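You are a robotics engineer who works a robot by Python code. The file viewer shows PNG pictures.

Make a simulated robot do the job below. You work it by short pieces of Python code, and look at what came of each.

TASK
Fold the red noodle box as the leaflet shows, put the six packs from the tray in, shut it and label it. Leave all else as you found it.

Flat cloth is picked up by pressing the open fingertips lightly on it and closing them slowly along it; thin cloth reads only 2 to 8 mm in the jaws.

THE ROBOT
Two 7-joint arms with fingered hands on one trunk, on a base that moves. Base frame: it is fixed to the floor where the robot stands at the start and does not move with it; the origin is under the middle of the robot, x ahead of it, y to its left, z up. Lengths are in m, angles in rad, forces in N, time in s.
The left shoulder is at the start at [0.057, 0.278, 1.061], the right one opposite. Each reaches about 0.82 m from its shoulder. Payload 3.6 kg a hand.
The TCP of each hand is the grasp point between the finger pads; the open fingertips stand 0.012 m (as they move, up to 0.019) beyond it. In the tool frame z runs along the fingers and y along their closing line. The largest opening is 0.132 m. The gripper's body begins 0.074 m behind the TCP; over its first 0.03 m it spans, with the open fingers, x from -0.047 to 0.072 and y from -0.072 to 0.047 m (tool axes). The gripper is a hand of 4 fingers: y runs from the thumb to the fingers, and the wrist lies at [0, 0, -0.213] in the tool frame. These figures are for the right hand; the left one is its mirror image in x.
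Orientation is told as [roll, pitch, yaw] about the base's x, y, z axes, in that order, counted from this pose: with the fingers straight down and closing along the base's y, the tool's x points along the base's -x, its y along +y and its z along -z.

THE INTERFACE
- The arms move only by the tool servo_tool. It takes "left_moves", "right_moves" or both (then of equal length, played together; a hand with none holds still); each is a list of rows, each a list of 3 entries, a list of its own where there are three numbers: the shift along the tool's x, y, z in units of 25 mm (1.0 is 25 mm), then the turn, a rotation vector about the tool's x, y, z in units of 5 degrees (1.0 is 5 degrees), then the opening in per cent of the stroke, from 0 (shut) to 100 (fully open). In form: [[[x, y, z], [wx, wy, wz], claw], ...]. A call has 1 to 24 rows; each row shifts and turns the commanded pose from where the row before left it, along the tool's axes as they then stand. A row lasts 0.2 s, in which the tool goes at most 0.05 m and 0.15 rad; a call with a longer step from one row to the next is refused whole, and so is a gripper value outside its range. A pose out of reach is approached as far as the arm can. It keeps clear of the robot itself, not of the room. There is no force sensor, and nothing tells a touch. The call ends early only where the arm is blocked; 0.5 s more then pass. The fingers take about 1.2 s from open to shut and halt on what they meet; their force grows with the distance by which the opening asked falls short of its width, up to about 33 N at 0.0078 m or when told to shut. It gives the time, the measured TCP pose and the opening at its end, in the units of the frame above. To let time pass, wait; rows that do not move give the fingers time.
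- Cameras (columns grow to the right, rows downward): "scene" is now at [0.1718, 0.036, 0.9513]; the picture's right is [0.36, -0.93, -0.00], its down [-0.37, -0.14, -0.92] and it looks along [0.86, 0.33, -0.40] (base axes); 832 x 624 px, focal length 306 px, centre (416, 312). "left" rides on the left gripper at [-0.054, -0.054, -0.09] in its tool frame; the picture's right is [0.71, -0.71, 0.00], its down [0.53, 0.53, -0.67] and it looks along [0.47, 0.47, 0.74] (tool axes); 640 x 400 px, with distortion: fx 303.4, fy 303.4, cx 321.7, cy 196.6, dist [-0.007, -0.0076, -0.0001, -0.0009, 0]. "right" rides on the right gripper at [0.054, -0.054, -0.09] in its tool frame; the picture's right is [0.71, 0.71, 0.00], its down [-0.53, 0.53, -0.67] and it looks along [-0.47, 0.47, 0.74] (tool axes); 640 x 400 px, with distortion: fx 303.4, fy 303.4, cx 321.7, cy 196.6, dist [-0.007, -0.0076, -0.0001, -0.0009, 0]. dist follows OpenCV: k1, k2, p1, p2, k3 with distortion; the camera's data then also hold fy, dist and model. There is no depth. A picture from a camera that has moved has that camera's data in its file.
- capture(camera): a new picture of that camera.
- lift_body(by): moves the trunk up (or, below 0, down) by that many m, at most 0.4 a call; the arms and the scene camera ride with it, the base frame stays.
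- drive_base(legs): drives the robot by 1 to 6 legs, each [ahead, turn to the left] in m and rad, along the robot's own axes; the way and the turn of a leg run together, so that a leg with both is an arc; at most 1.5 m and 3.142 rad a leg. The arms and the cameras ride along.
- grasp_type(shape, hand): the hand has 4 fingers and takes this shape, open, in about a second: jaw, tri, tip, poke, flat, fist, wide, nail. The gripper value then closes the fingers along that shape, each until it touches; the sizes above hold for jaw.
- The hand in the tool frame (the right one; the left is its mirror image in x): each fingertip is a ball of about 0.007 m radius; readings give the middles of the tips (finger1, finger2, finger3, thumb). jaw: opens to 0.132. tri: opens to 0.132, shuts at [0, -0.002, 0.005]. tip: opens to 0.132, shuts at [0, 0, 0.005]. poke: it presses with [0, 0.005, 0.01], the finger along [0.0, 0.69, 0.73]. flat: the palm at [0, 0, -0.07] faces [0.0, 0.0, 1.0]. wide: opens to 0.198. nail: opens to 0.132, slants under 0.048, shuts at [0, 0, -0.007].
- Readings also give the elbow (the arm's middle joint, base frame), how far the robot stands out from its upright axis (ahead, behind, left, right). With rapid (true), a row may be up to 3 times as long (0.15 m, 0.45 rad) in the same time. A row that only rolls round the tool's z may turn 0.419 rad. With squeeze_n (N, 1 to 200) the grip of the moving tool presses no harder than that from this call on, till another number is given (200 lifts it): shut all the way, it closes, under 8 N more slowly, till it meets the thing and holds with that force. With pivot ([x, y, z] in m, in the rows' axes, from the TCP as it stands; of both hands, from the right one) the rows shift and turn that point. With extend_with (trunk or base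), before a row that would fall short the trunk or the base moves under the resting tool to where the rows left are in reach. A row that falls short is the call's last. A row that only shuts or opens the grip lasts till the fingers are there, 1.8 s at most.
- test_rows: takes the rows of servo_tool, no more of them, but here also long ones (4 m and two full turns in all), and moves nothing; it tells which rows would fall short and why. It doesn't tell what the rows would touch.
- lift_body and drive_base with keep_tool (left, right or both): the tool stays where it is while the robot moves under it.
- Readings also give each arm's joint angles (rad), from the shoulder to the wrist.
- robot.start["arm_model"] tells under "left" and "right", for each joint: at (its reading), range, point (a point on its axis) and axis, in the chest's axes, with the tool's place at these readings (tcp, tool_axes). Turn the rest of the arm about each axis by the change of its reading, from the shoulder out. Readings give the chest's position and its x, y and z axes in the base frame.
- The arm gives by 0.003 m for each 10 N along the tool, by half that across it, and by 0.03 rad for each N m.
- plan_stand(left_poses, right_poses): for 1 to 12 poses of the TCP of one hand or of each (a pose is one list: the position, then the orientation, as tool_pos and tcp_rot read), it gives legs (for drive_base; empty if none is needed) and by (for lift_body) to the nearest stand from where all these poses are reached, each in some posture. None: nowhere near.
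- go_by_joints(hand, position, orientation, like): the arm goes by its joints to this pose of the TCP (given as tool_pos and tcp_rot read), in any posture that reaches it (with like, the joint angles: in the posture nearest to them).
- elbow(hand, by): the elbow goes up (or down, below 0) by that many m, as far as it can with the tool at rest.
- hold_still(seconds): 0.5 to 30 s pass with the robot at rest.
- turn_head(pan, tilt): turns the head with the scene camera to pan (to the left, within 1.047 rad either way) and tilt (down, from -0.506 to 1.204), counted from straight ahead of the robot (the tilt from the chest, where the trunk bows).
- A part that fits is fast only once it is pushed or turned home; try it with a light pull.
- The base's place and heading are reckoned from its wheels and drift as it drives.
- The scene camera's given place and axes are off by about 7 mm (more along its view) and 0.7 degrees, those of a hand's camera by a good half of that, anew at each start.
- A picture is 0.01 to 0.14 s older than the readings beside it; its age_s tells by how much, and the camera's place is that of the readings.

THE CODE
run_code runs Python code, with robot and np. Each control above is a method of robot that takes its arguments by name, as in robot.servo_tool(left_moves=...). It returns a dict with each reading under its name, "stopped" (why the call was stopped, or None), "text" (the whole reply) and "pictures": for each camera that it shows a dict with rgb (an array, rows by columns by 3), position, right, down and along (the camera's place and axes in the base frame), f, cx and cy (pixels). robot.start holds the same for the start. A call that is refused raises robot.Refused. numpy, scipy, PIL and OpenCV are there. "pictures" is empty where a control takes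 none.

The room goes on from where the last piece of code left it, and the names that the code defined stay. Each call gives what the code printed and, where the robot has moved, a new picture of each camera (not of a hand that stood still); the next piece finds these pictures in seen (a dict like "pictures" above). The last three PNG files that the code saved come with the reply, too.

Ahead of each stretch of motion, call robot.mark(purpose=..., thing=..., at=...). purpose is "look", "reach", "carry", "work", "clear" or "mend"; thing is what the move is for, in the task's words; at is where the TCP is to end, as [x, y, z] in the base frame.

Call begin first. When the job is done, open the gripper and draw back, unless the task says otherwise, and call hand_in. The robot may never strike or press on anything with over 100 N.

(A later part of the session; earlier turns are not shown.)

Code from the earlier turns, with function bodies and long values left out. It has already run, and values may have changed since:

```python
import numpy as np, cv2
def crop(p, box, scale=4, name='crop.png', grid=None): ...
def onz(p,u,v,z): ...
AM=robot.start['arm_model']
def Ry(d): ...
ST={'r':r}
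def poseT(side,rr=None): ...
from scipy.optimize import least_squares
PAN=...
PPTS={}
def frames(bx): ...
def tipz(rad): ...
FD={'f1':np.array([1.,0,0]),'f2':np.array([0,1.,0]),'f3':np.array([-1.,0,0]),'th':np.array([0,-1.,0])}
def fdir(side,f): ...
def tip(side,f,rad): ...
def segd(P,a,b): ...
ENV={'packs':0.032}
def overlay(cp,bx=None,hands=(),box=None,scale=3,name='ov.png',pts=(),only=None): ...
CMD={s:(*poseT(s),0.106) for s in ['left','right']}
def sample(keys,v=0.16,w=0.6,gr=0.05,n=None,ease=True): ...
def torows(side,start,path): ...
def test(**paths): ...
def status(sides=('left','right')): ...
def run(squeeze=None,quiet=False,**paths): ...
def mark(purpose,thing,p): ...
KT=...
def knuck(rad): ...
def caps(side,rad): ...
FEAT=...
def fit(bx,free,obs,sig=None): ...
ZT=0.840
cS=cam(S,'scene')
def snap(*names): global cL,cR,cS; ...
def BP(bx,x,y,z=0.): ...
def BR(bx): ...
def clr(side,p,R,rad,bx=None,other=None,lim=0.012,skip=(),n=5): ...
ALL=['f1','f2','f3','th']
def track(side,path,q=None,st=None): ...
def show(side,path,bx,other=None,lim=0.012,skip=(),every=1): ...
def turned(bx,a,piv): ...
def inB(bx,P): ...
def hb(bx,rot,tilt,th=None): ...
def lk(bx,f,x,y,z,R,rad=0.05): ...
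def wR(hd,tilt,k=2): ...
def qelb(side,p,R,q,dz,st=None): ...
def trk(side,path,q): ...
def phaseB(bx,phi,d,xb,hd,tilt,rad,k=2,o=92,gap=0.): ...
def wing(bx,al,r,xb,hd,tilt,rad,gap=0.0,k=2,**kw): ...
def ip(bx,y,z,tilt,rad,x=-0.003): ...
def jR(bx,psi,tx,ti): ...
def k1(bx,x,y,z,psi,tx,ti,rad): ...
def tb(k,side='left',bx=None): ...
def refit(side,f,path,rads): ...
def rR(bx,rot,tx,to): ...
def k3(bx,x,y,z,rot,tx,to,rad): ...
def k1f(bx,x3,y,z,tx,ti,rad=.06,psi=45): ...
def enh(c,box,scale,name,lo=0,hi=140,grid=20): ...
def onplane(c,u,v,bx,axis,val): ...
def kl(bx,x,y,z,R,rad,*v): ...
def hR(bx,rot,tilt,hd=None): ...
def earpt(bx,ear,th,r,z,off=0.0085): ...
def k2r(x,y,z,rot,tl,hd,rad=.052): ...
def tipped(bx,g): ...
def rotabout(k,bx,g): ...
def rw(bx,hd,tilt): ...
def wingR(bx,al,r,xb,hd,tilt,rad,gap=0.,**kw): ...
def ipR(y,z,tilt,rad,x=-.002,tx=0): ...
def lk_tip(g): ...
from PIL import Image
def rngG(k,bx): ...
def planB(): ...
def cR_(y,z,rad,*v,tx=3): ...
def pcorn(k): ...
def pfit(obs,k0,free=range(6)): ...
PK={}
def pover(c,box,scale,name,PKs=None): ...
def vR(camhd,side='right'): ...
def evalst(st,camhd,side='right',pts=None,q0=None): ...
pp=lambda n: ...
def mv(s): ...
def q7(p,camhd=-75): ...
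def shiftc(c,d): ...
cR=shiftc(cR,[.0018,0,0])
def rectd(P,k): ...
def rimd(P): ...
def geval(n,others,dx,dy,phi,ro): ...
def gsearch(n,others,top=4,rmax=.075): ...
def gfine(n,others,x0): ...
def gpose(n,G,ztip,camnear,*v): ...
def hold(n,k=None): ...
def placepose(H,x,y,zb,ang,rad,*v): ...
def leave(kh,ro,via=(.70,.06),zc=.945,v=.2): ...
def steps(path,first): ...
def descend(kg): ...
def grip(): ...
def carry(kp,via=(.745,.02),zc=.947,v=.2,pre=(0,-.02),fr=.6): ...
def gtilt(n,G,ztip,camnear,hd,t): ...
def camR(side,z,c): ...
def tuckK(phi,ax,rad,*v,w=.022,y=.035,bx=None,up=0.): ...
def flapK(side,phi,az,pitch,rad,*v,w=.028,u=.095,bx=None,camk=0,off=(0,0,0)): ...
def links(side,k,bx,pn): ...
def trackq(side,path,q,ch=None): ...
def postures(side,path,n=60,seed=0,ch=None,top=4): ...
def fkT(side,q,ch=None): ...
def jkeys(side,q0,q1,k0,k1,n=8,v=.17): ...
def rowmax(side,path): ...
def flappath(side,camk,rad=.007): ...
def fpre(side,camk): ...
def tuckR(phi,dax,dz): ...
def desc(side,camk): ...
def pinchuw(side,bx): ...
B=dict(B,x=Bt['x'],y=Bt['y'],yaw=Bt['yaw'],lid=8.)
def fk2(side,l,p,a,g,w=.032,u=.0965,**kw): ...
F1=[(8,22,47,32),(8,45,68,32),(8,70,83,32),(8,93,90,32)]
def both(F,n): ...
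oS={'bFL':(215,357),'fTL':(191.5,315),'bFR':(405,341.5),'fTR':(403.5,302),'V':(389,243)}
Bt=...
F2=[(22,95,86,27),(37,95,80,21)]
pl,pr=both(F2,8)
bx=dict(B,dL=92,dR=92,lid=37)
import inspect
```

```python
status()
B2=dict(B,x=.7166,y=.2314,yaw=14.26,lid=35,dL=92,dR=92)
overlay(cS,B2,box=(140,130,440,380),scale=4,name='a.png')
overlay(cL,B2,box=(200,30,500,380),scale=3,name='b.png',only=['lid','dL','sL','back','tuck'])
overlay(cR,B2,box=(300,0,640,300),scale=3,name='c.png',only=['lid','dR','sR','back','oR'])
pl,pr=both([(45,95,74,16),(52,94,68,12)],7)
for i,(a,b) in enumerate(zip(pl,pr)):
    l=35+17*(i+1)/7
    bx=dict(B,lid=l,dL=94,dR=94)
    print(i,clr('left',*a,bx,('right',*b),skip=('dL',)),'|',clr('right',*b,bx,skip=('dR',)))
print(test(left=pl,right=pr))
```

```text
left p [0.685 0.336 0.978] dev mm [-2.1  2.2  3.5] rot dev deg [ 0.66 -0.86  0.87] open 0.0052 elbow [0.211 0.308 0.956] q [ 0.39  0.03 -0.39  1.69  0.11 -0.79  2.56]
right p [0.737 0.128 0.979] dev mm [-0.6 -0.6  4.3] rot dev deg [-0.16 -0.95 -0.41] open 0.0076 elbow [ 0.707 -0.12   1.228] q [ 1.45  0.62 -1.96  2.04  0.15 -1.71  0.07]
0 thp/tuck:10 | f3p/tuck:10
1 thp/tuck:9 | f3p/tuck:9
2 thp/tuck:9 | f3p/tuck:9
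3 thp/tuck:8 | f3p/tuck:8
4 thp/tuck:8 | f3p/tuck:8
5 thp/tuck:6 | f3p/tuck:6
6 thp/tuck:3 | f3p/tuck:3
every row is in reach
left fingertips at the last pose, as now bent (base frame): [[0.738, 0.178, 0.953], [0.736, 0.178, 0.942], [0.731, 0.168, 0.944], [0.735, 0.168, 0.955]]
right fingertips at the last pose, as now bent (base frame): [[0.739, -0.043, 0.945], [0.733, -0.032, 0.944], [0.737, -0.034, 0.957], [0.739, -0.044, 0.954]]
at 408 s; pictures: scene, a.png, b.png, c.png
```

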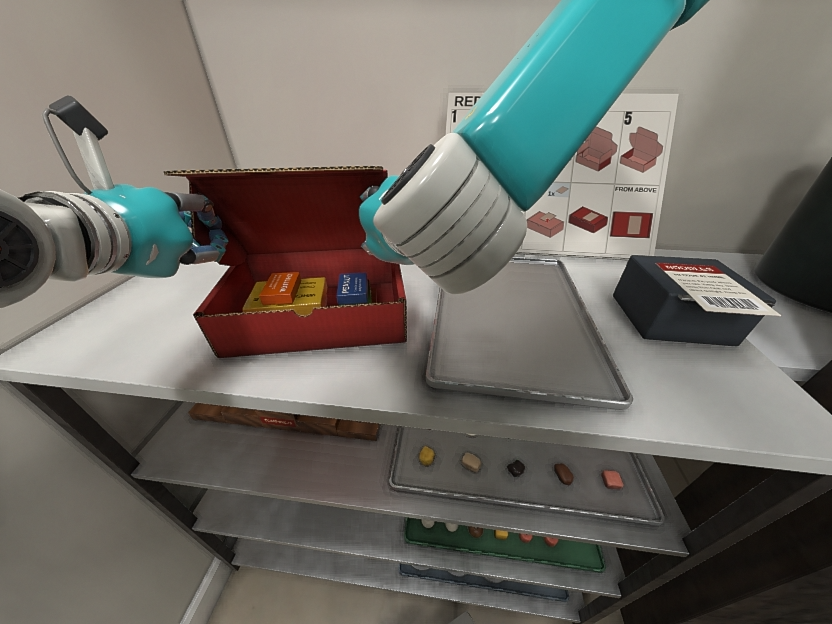

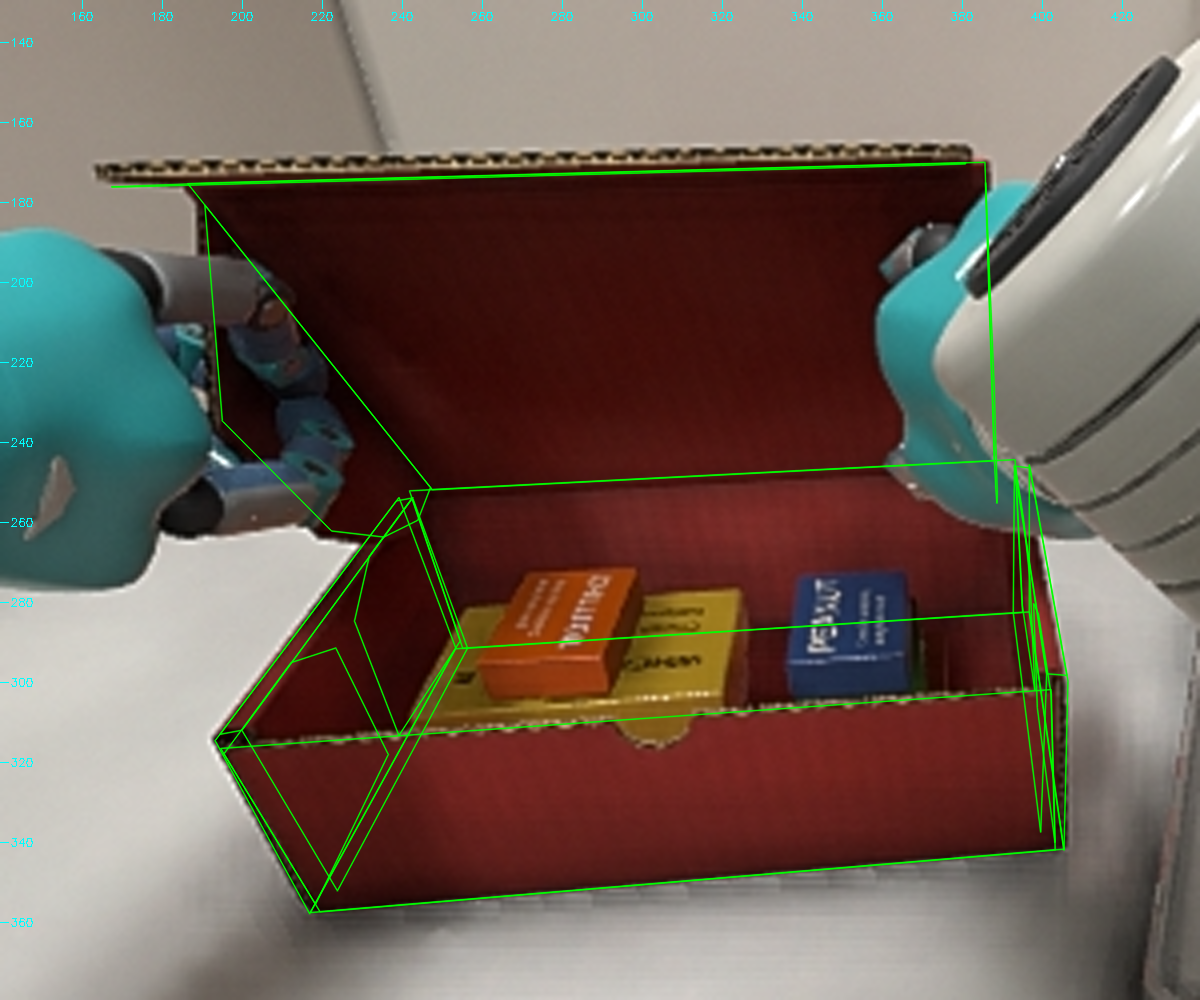

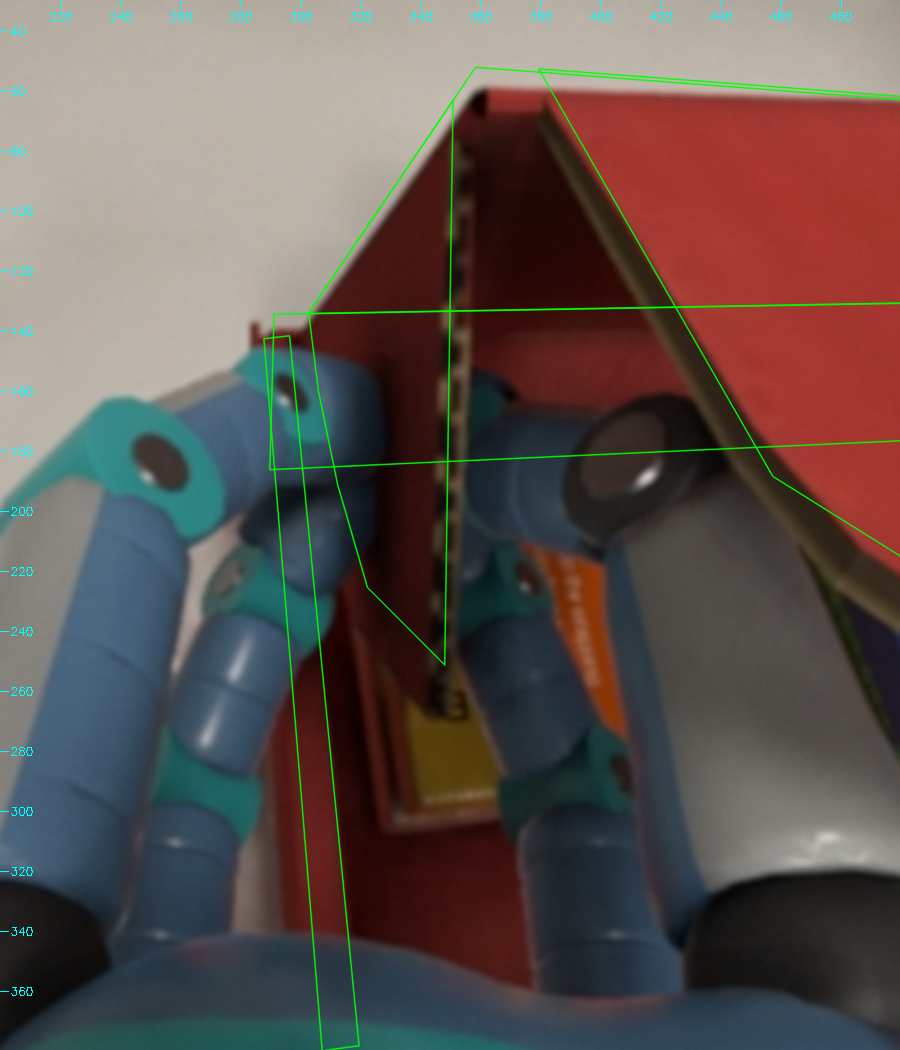

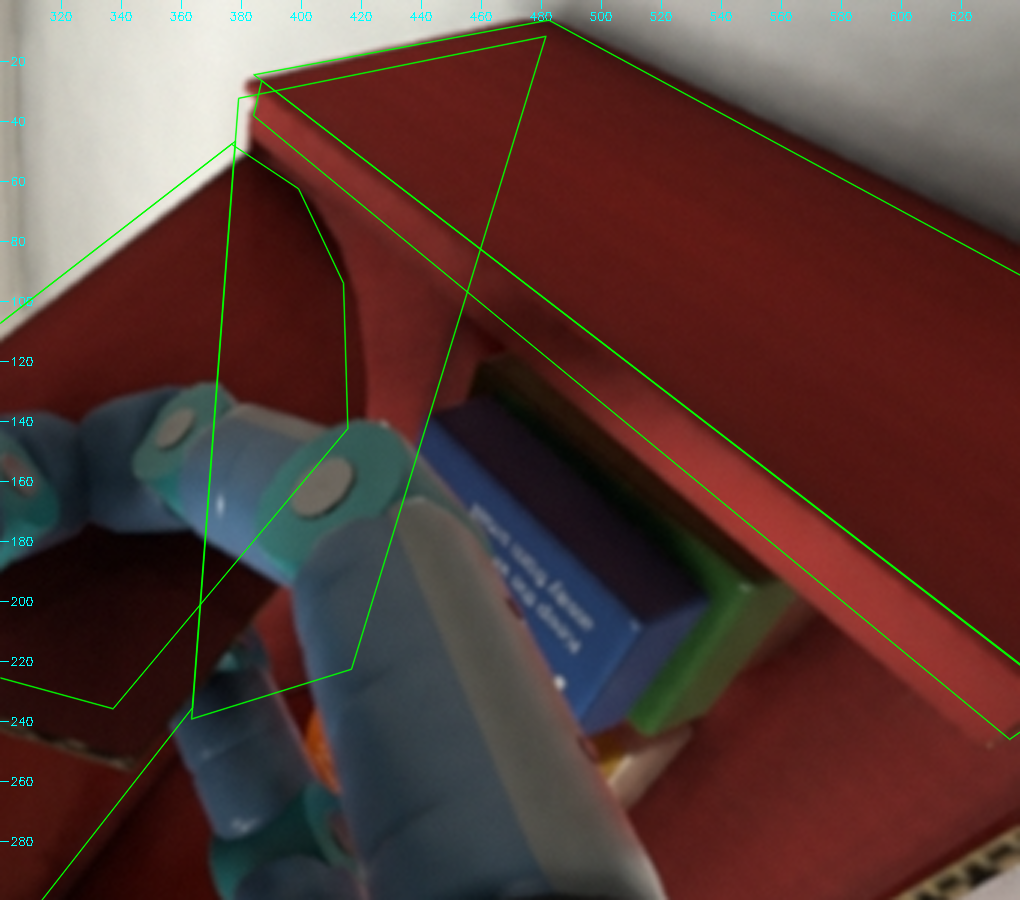

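```python
pl,pr=both([(46,95,75,16)],4)
mark('work','lid of the red noodle box',pl[-1][0])
run(left=pl,right=pr)
```

```text
left p [0.676 0.335 0.965] dev mm [-2.2  3.3  4.2] rot dev deg [ 0.98 -1.07  1.03] open 0.0053 elbow [0.189 0.326 0.954] q [ 0.35  0.12 -0.44  1.67  0.28 -0.6   2.48]
right p [0.727 0.125 0.966] dev mm [-1.8 -0.8  4.7] rot dev deg [-0.37 -1.17 -0.94] open 0.0074 elbow [ 0.707 -0.12   1.212] q [ 1.4   0.6  -2.04  2.04 -0.03 -1.74  0.11]
at 410 s; pictures: scene, right, left
```

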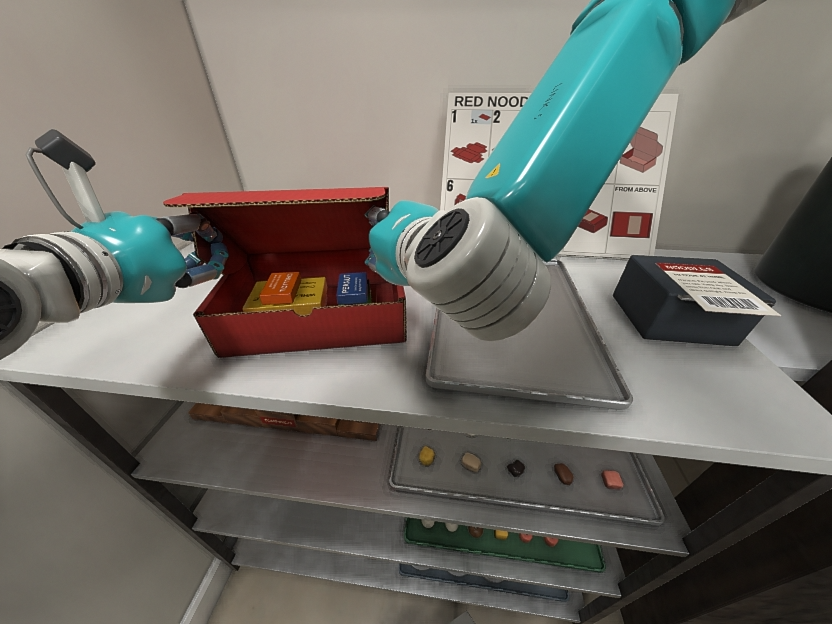

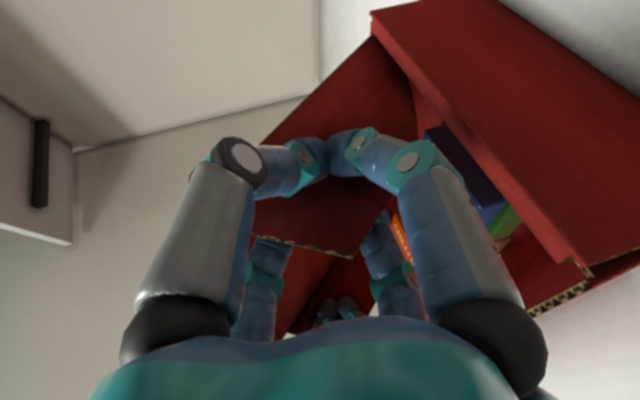

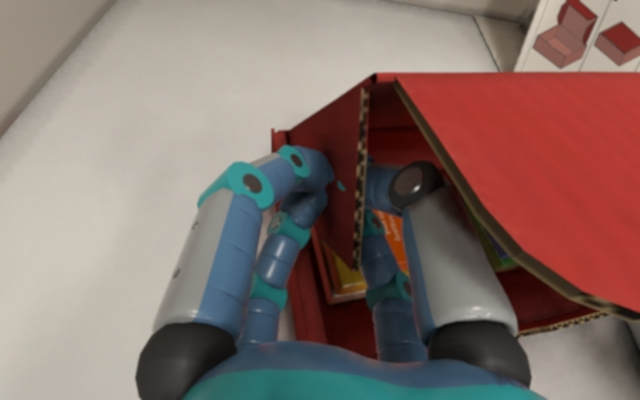

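```python
snap()
B2=dict(B,x=.7166,y=.2314,yaw=14.26,lid=44,dL=94,dR=94)
overlay(cS,B2,box=(140,150,440,380),scale=4,name='a.png')
overlay(cL,B2,box=(200,30,500,380),scale=3,name='b.png',only=['lid','dL','sL','back','tuck'])
overlay(cR,B2,box=(300,0,640,330),scale=3,name='c.png',only=['lid','dR','sR','back','oR'])
```

```text
at 410 s; pictures: a.png, b.png, c.png
```

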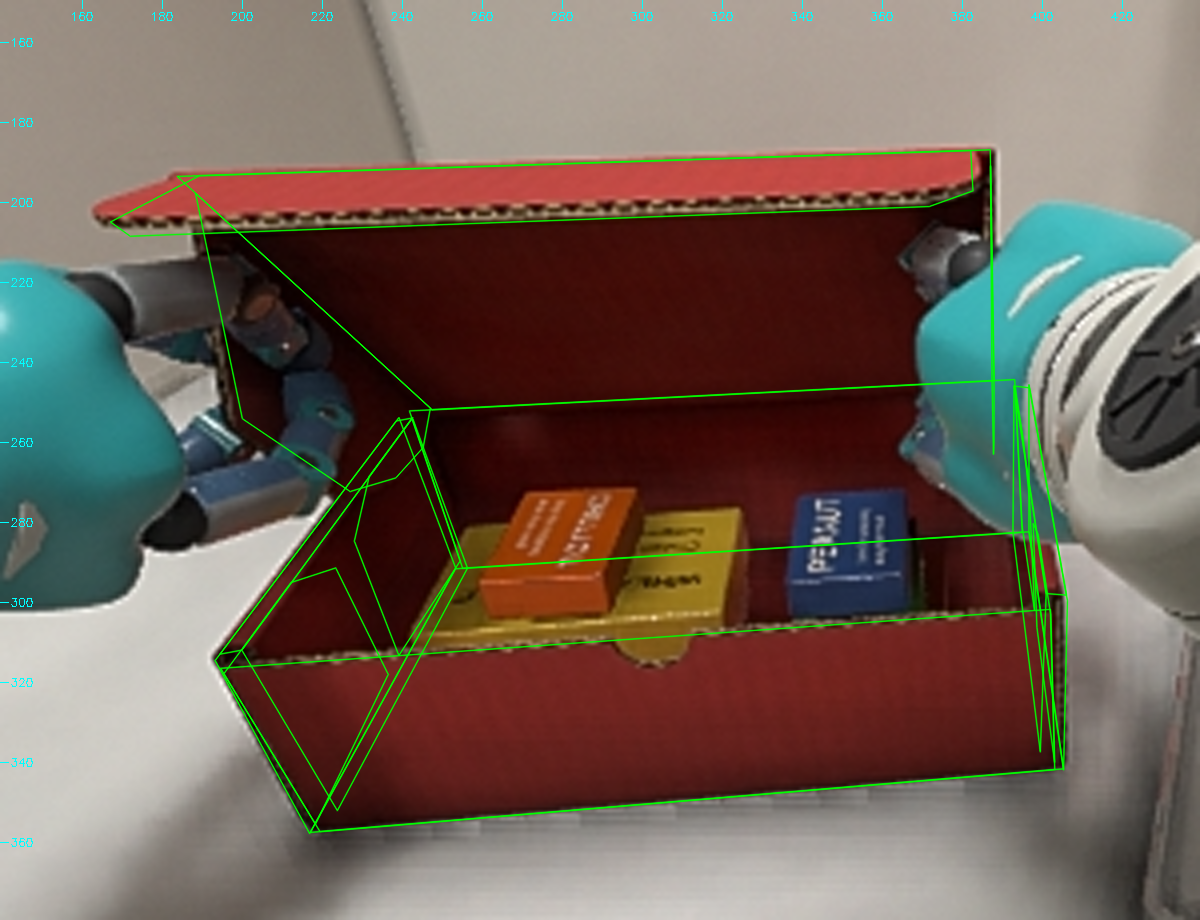

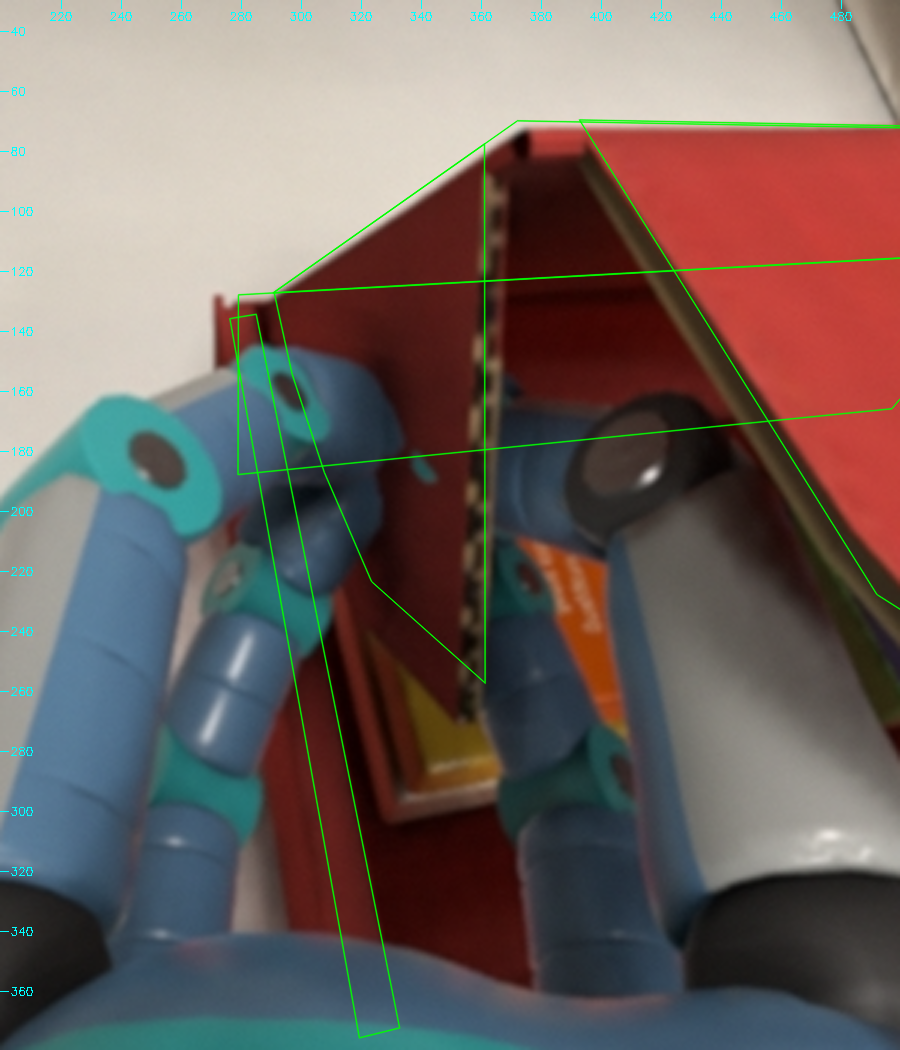

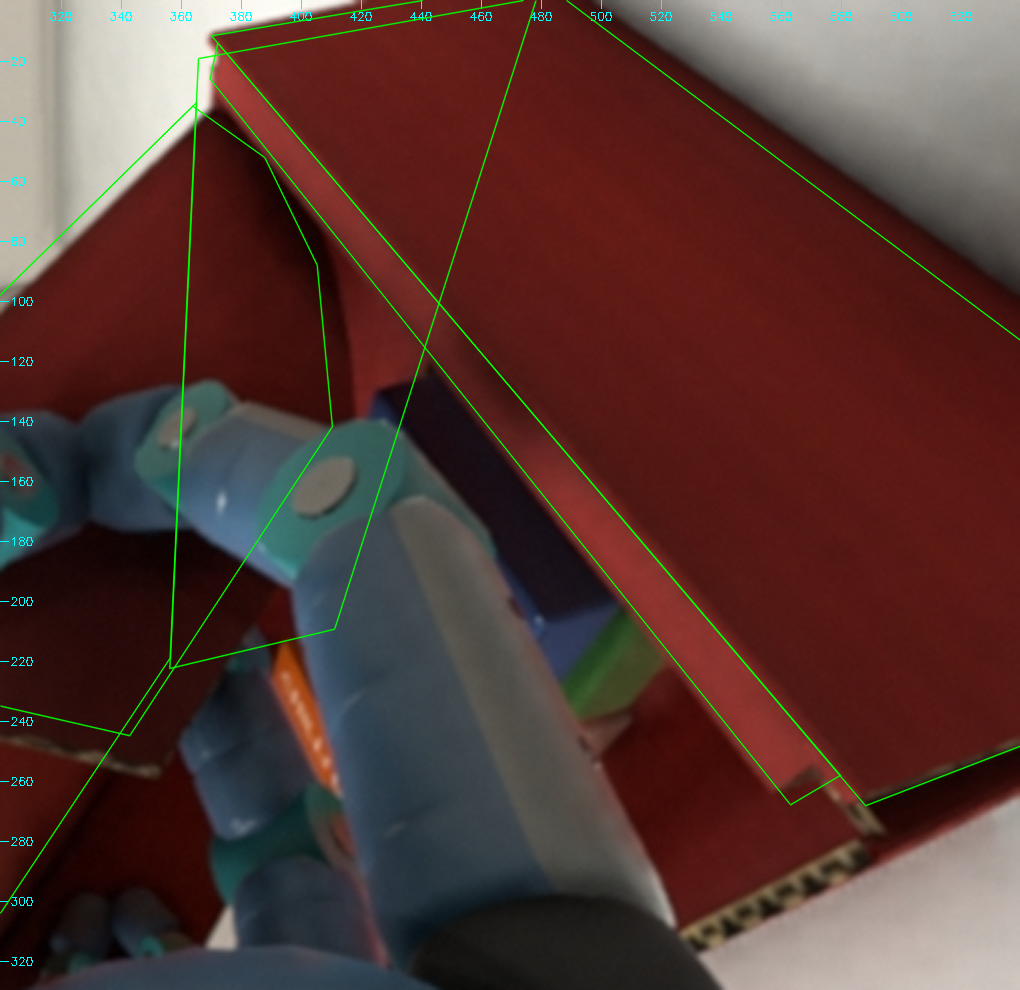

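```python
pl,pr=both([(55,94,70,11)],4)
for i,(a,b) in enumerate(zip(pl,pr)):
    l=44+9*(i+1)/4
    bx=dict(B,lid=l,dL=94,dR=94,tuck=44)
    print(i,clr('left',*a,bx,('right',*b),skip=('dL',),lim=.02),'|',clr('right',*b,bx,skip=('dR',),lim=.02))
print(test(left=pl,right=pr)[:100])
mark('work','lid of the red noodle box',pl[-1][0])
run(left=pl,right=pr)
```

```text
0 thp/tuck:11 tht/lid:20 | f3p/tuck:11 f3t/lid:20
1 thp/tuck:10 f2m/oL:19 f2m/sL:19 tht/lid:20 | f3p/tuck:10 f1m/oR:17 f1m/sR:17 f1m/iR:19 f3t/lid:20
2 thp/tuck:9 f2m/sL:15 f2m/oL:15 f2t/iL:17 f3p/front:18 | f3p/tuck:9 f1m/sR:14 f1m/oR:14 f1t/iR:16 f2p/front:18
3 thp/tuck:8 f2m/oL:12 f2m/sL:12 f3p/front:13 f2t/iL:13 | f3p/tuck:8 f1m/oR:10 f1m/sR:10 f1t/iR:12 f2p/front:13
every row is in reach
left fingertips at the last pose, as now bent (base frame): [[0.736, 0.179, 0.
left p [0.67  0.334 0.95 ] dev mm [-2.1  2.9  4.4] rot dev deg [ 1.37 -1.34  1.47] open 0.0052 elbow [0.173 0.353 0.956] q [ 0.35  0.23 -0.52  1.61  0.45 -0.37  2.4 ]
right p [0.72  0.123 0.95 ] dev mm [-1.9 -0.8  4. ] rot dev deg [-0.28 -1.22 -0.85] open 0.0074 elbow [ 0.709 -0.12   1.192] q [ 1.36  0.57 -2.13  2.   -0.2  -1.76  0.14]
at 411 s; pictures: scene, right, left
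```

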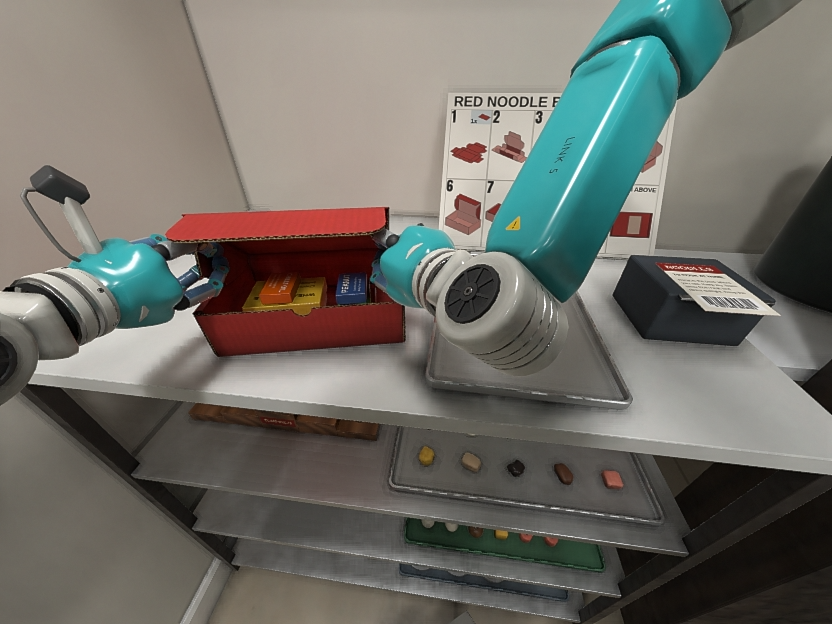

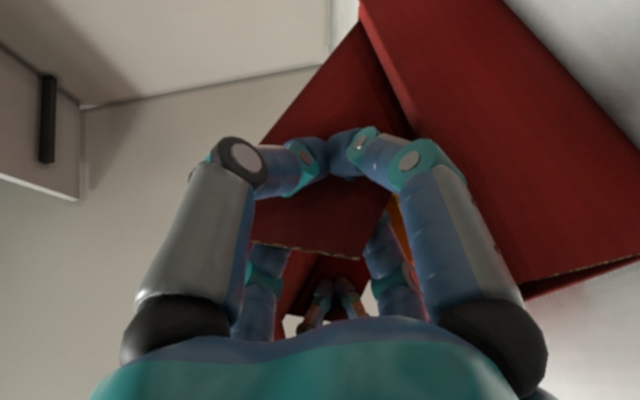

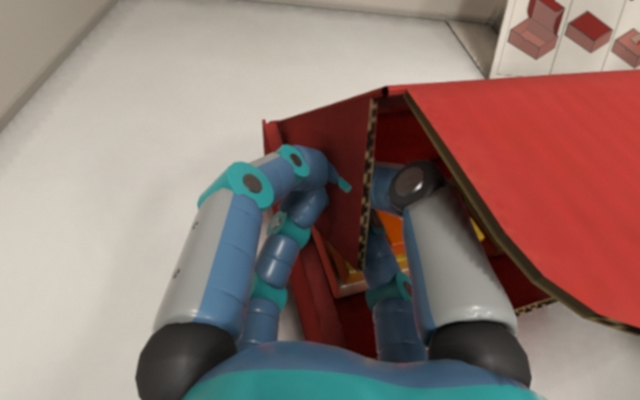

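```python
snap()
B2=dict(B,x=.7166,y=.2314,yaw=14.26,lid=53,dL=94,dR=94,tuck=44)
overlay(cS,B2,box=(140,170,440,380),scale=4,name='a.png')
overlay(cL,B2,box=(200,30,640,380),scale=2.5 if False else 2,name='b.png',only=['lid','dL','sL','back','tuck'])
overlay(cR,B2,box=(220,0,640,360),scale=3,name='c.png',only=['lid','dR','sR','back','oR'])
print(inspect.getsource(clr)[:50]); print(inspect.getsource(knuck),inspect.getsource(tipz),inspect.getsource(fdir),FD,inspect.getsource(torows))
```

```text
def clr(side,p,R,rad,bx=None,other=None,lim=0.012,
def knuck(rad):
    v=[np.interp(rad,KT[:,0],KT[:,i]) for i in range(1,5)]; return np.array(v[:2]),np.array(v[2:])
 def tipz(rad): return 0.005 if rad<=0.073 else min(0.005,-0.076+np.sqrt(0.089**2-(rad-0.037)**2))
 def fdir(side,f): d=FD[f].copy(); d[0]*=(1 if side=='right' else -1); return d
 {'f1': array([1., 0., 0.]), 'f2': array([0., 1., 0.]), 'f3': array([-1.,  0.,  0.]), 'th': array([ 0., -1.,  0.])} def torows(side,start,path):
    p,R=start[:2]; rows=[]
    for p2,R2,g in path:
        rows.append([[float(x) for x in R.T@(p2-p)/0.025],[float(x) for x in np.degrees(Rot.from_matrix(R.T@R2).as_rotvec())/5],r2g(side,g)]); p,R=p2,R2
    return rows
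at 411 s; pictures: a.png, b.png, c.png
```

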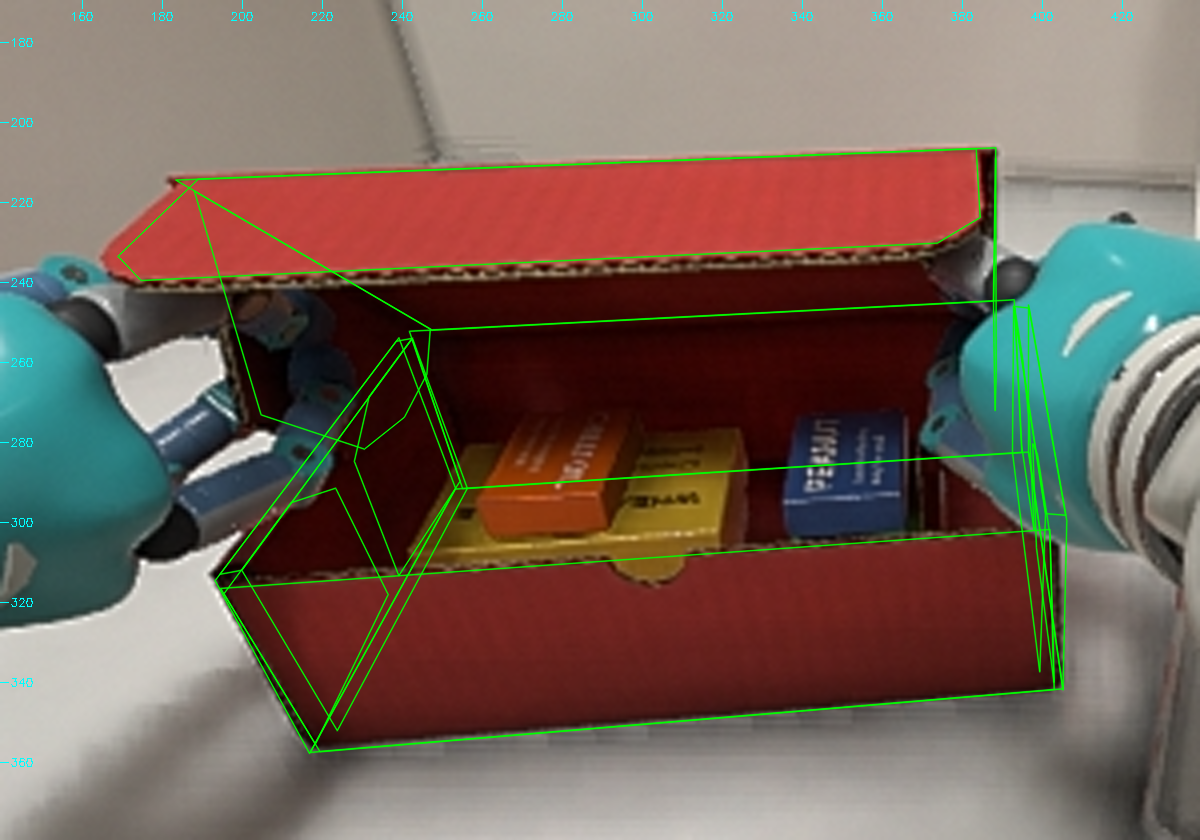

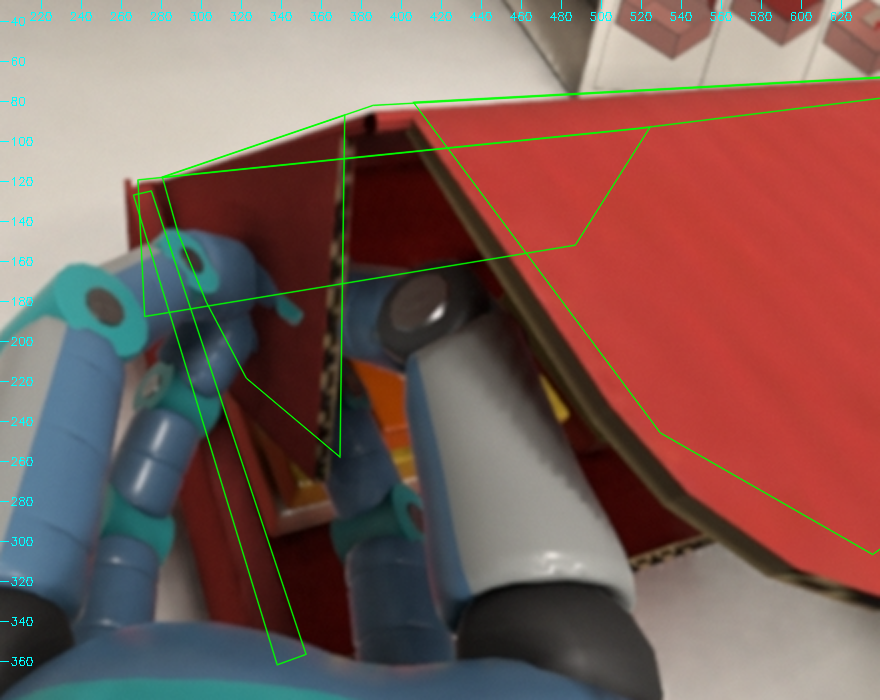

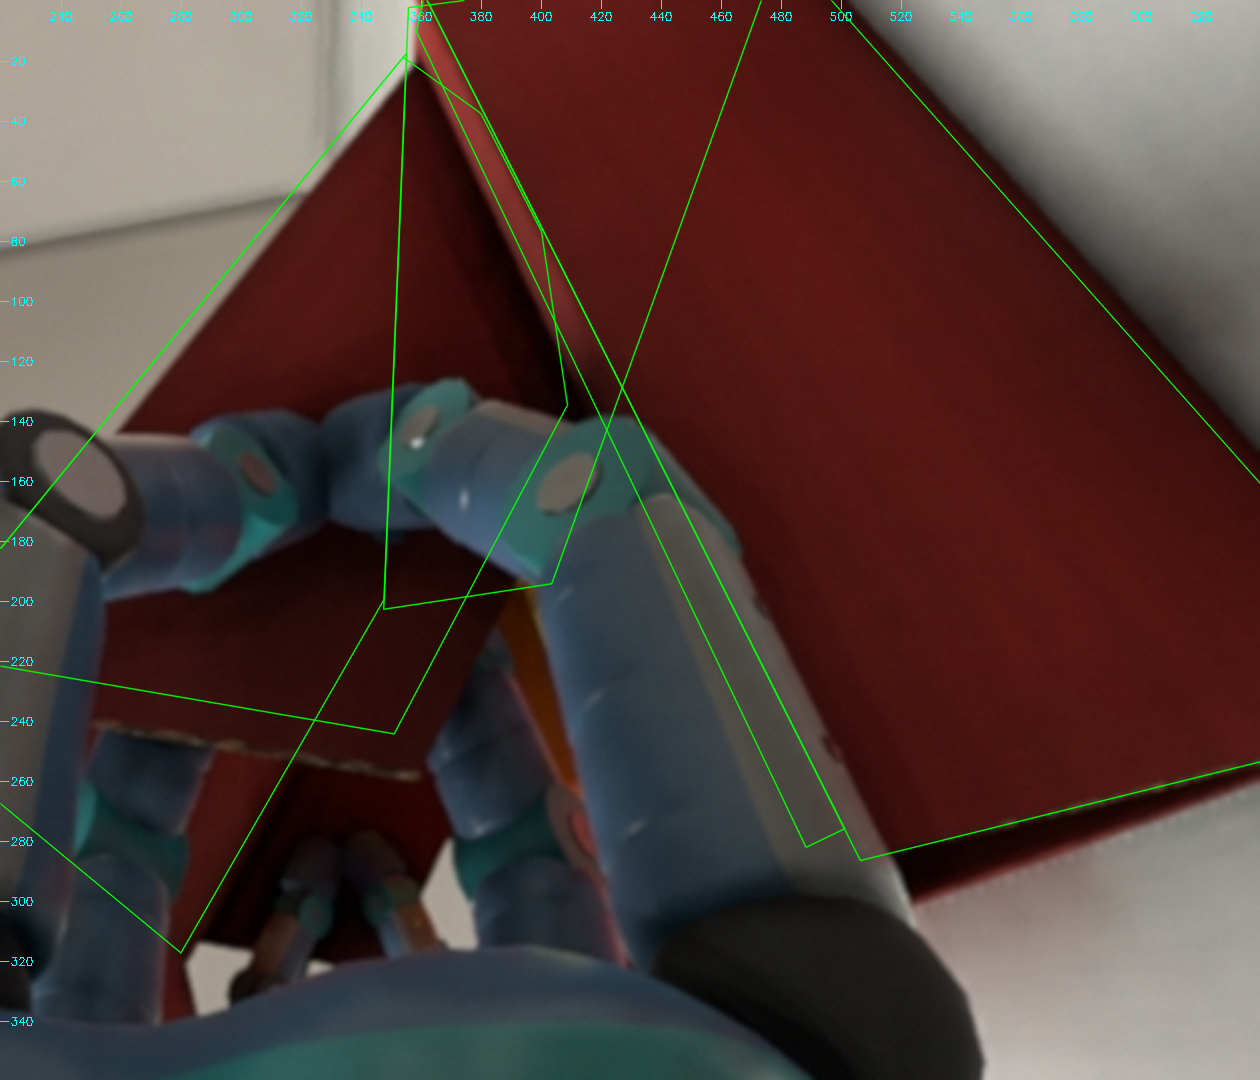

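```python
print(KT)
print(np.array(AM['right']['range']).round(2).tolist())
```

```text
[[ 0.007  0.04  -0.032  0.021 -0.007]
 [ 0.018  0.044 -0.033  0.031 -0.007]
 [ 0.033  0.054 -0.036  0.045 -0.009]
 [ 0.049  0.06  -0.04   0.057 -0.012]
 [ 0.073  0.062 -0.04   0.072 -0.013]
 [ 0.09   0.064 -0.039  0.081 -0.018]
 [ 0.106  0.07  -0.046  0.092 -0.029]]
[[-1.15, 2.97], [-0.4, 2.57], [-2.57, 2.57], [0.03, 2.51], [-2.86, 2.86], [-2.01, 2.01], [-3.0, 3.0]]
at 411 s; pictures: none, as the robot has not moved
```

```python
crop(cS,(150,190,300,370),6,'a.png',10); crop(cS,(290,190,440,370),6,'b.png',10)
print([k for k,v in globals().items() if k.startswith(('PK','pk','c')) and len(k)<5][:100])
```

```text
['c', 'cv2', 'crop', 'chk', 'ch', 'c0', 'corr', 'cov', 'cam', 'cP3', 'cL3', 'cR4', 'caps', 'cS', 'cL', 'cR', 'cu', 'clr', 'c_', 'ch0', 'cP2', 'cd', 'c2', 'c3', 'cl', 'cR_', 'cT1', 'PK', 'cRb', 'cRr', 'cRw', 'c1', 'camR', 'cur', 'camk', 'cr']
at 411 s; pictures: a.png, b.png
```

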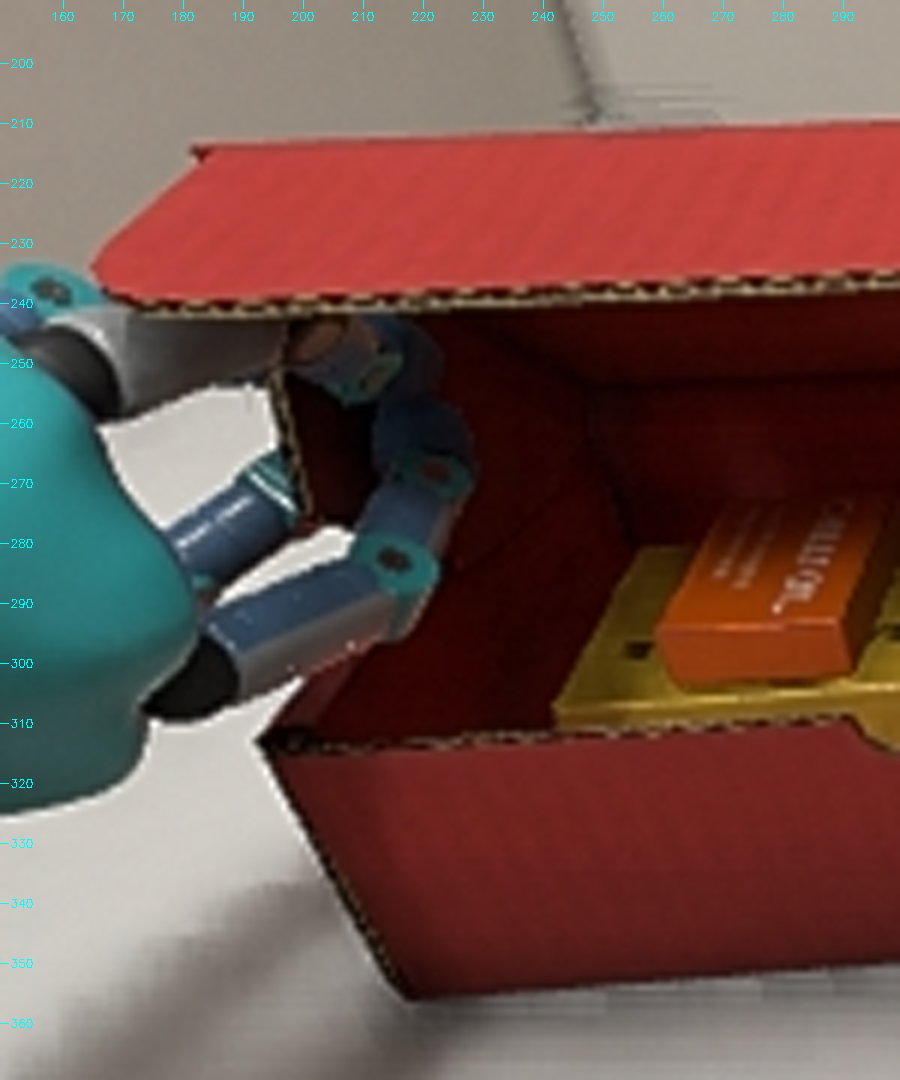

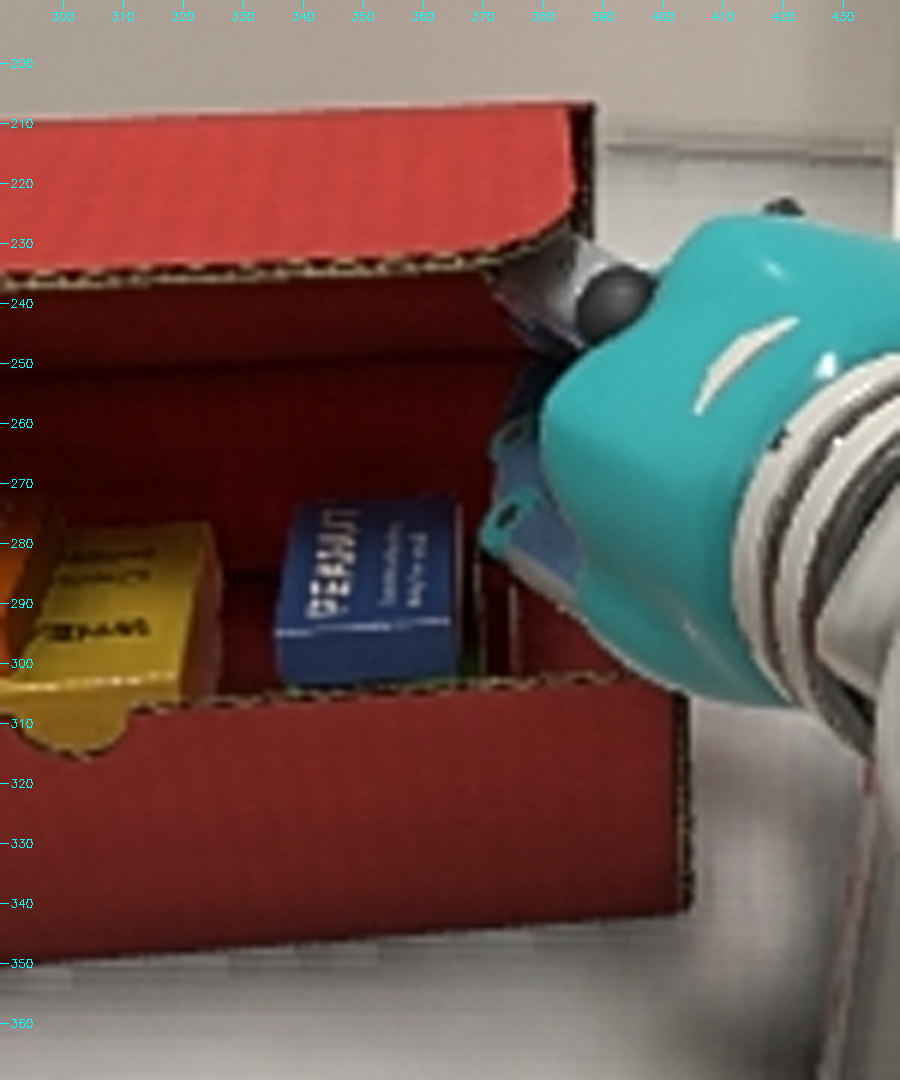

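```python
B2=fit(dict(B,lid=53,tuck=44),['x','y','yaw','lid'],[(cS,{'lTL':(181.5,214.5),'fTL':(192.5,312.8),'bFL':(217.8,356.2),'lTR':(388.5,206.8),'bFR':(404.8,341.2),'nL':(290.8,309.2),'nR':(311.2,307.5)}),(cL,{'oLb':(263,120),'lTL':(384.5,88)})])
print(PK)
for nm,uv,z in [('wheat',(241.5,307),.038),('wheat',(319,302),.038),('chilli',(259,294.5),.056),('peanut',(335.5,294.5),.056),('peanut',(364,292.5),.056)]:
    print(nm,inB(B2,onz(cS,*uv,ZT+z)).round(3))
```

```text
{'x': 0.7173, 'y': 0.2325, 'yaw': 14.721, 'back': 86.5, 'lid': 53.317, 'front': 86.5, 'ebL': 90, 'efL': 90, 'oL': 90, 'sL': 82, 'iL': 97, 'ebR': 90, 'efR': 90, 'oR': 87.8773, 'sR': 82, 'iR': 97, 'tuck': 44} res [ 1.3  1.1  2.   3.4  0.2  2.  -0.7  0.2 -1.8  0.4  1.  -0.3  0.2 -0.1  0.7  4.2 -0.7 -0.2]
{'wheat': array([  0.875,  -0.015, -15.6  ,   0.1  ,   0.07 ,   0.019]), 'broth': array([  0.858,  -0.114, -10.7  ,   0.044,   0.07 ,   0.016]), 'rice': array([ 0.759, -0.066, 17.8  ,  0.1  ,  0.07 ,  0.018]), 'chilli': array([  0.725,   0.02 , -12.615,   0.04 ,   0.06 ,   0.014]), 'peanut': array([ 0.653, -0.002,  4.022,  0.06 ,  0.04 ,  0.014]), 'pickle': array([ 0.645, -0.109, 40.202,  0.07 ,  0.045,  0.014])}
wheat [[-0.022  0.094  0.037]]
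wheat [[-0.024 -0.007  0.037]]
chilli [[-0.023  0.066  0.055]]
peanut [[-0.036 -0.033  0.055]]
peanut [[-0.036 -0.07   0.055]]
at 411 s; pictures: none, as the robot has not moved
```

```python
B.update(x=.717,y=.232,yaw=14.5,lid=53.3,tuck=44,dL=92,dR=88)
ENV['packs']=0.0
def fdist(side,k,bx,f,panels):
    F=frames(bx); P=np.vstack([PPTS[n]@F[n][0].T+F[n][1] for n in panels])
    return min(segd(P,k[0]+k[1]@a,k[0]+k[1]@b).min()-rr-.001 for nm,a,b,rr in caps(side,k[2]) if nm[:2]==f)
def holdK(th,g=35,yA=-.06,rad=.05,gA=.001,gB=0.,bx=None,zA=.053,th0=30,*v):
    bx=dict(bx or B,lid=93.5-th)
    z=np.array([0,np.cos(np.radians(g)),-np.sin(np.radians(g))]); up=np.array([0,np.sin(np.radians(g)),np.cos(np.radians(g))])
    def mk(x):
        e=np.cos(x[0])*np.array([-1,0,0])+np.sin(x[0])*up; f=np.cross(z,e); Rb=BR(bx)@Ry(th-th0)
        R=camR('right',Rb@z,Rb@f); T={n:R@tip('right',n,rad) for n in('f2','f3')}
        A,Bf=sorted(T,key=lambda n:T[n][2])
        return (BP(bx,x[1],yA,zA)-T[A],R,rad),A,Bf
    def res(x):
        k,A,Bf=mk(x); return [fdist('right',k,bx,A,['back','lid'])-gA,fdist('right',k,bx,Bf,['lid'])-gB]
    s=least_squares(res,[1.2,.10],x_scale=[1,.05],diff_step=1e-3); k,A,Bf=mk(s.x)
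    return k,A,Bf,s.x,s.fun
for th in (40,30,20,15):
    k,A,Bf,x,r=holdK(th); print(th,k[0].round(3),A,Bf,x.round(3),(r*1000).round(1),tb(k,'right'),clr('right',*k,dict(B,lid=93.5-th)), 'wrist',(k[0]-.213*k[1][:,2]).round(3))
print(ALL)
```

```text
40 [0.825 0.223 0.936] f2 f3 [0.868 0.091] [-0.  0.] [[0.15, -0.034, 0.08], [0.091, -0.06, 0.053], [0.054, -0.029, 0.104], [0.113, -0.003, 0.132]] f3t/lid:0 f2t/back:1 f2p/dR:4 f2p/ebR:8 wrist [0.889 0.06  1.057]
30 [0.822 0.222 0.938] f2 f3 [0.898 0.093] [0. 0.] [[0.149, -0.035, 0.089], [0.093, -0.06, 0.053], [0.049, -0.028, 0.098], [0.105, -0.003, 0.134]] f3t/lid:0 f2p/back:1 f2p/dR:3 f2p/ebR:7 f2p/sR:11 wrist [0.865 0.053 1.06 ]
20 [0.819 0.222 0.938] f2 f3 [0.936 0.097] [0. 0.] [[0.147, -0.036, 0.097], [0.097, -0.06, 0.053], [0.047, -0.027, 0.092], [0.097, -0.003, 0.135]] f3t/lid:0 f2p/back:1 f2p/dR:3 f2p/ebR:7 f2p/sR:11 wrist [0.843 0.047 1.058]
15 [0.818 0.221 0.938] f2 f3 [0.954 0.098] [-0.  0.] [[0.146, -0.037, 0.1], [0.098, -0.06, 0.053], [0.047, -0.027, 0.088], [0.094, -0.003, 0.135]] f3t/lid:0 f2p/back:1 f2p/dR:3 f2p/ebR:7 f2p/sR:11 wrist [0.831 0.044 1.056]
['f1', 'f2', 'f3', 'th']
at 411 s; pictures: none, as the robot has not moved
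```

```python
def HK(th,gA=.001,gB=0.,**kw): return holdK(th,g=35,yA=-.055,rad=.054,gA=gA,gB=gB,zA=.048,th0=35,**kw)[0]
kH=HK(40); print(kH[0],tb(kH,'right'),clr('right',*kH,B))
for th in (28,15): k=HK(th); print(th,k[0],tb(k,'right'),clr('right',*k,dict(B,lid=93.5-th)))
p0,R0=poseT('right'); X,Y,Z=BR(B).T
pc,Rc,_=CMD['right']
k1=(pc+Z*.003,Rc,.016)
k2=(pc-X*.062+Y*.000+Z*.004,Rc,.016)
k3=(pc-X*.072-Y*.05+Z*.012,Rc,.018)
pth=sample([k1,k2,k3],v=.1)
show('right',pth,B,lim=.008)
print(tb(k1,'right'),tb(k2,'right'))
hold=[HK(t) for t in (40,35,28,20,15)]
kept=postures('right',hold)
```

```text
[0.827 0.231 0.934] [[0.158, -0.031, 0.077], [0.092, -0.055, 0.048], [0.054, -0.018, 0.104], [0.121, 0.006, 0.132]] f3t/lid:-0 f2p/back:1 f2p/dR:7
28 [0.824 0.23  0.936] [[0.157, -0.032, 0.088], [0.096, -0.055, 0.048], [0.05, -0.018, 0.096], [0.111, 0.005, 0.136]] f3t/lid:0 f2p/back:1 f2p/dR:6
15 [0.822 0.229 0.937] [[0.155, -0.034, 0.099], [0.102, -0.055, 0.048], [0.049, -0.016, 0.088], [0.102, 0.004, 0.138]] f3t/lid:0 f2p/back:1 f2p/dR:6 f2p/ebR:12
  0 [0.708 0.123 0.949] f1t/dR:-8 f3p/tuck:3
  1 [0.684 0.12  0.949] tht/dR:-6 f3p/tuck:2 f1m/oR:8 f1m/sR:8
[[-0.016, -0.115, 0.094], [-0.023, -0.093, 0.097], [-0.018, -0.095, 0.119], [-0.011, -0.116, 0.116]] [[-0.078, -0.115, 0.095], [-0.085, -0.093, 0.098], [-0.08, -0.095, 0.12], [-0.073, -0.116, 0.117]]
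  m 0.63 dq 0.15 q0 [ 0.98  0.41 -0.57  0.67 -1.39  1.11 -1.05] q1 [ 0.79  0.53 -0.63  1.14 -1.61  0.78 -0.95] el0 [ 0.67 -0.13  1.1 ] el1 [ 0.66 -0.19  1.07]
  m 0.60 dq 0.16 q0 [ 1.36  0.54 -1.96  0.67  0.18  0.85 -1.5 ] q1 [ 1.33  0.74 -1.8   1.15  0.15  0.31 -1.87] el0 [ 0.7  -0.11  1.19] el1 [ 0.71 -0.17  1.21]
  m 0.54 dq 0.15 q0 [ 0.93  0.19  0.13  0.66 -2.07  1.35 -1.09] q1 [ 0.68  0.14  0.07  1.13 -2.19  1.19 -1.12] el0 [ 0.64 -0.09  1.08] el1 [ 0.6  -0.12  1.02]
  m 0.64 dq 0.15 q0 [ 1.05  0.5  -0.92  0.67  2.11 -1.    2.04] q1 [ 0.93  0.67 -1.    1.15  1.88 -0.56  2.14] el0 [ 0.68 -0.13  1.12] el1 [ 0.69 -0.2   1.11]
at 411 s; pictures: none, as the robot has not moved
```

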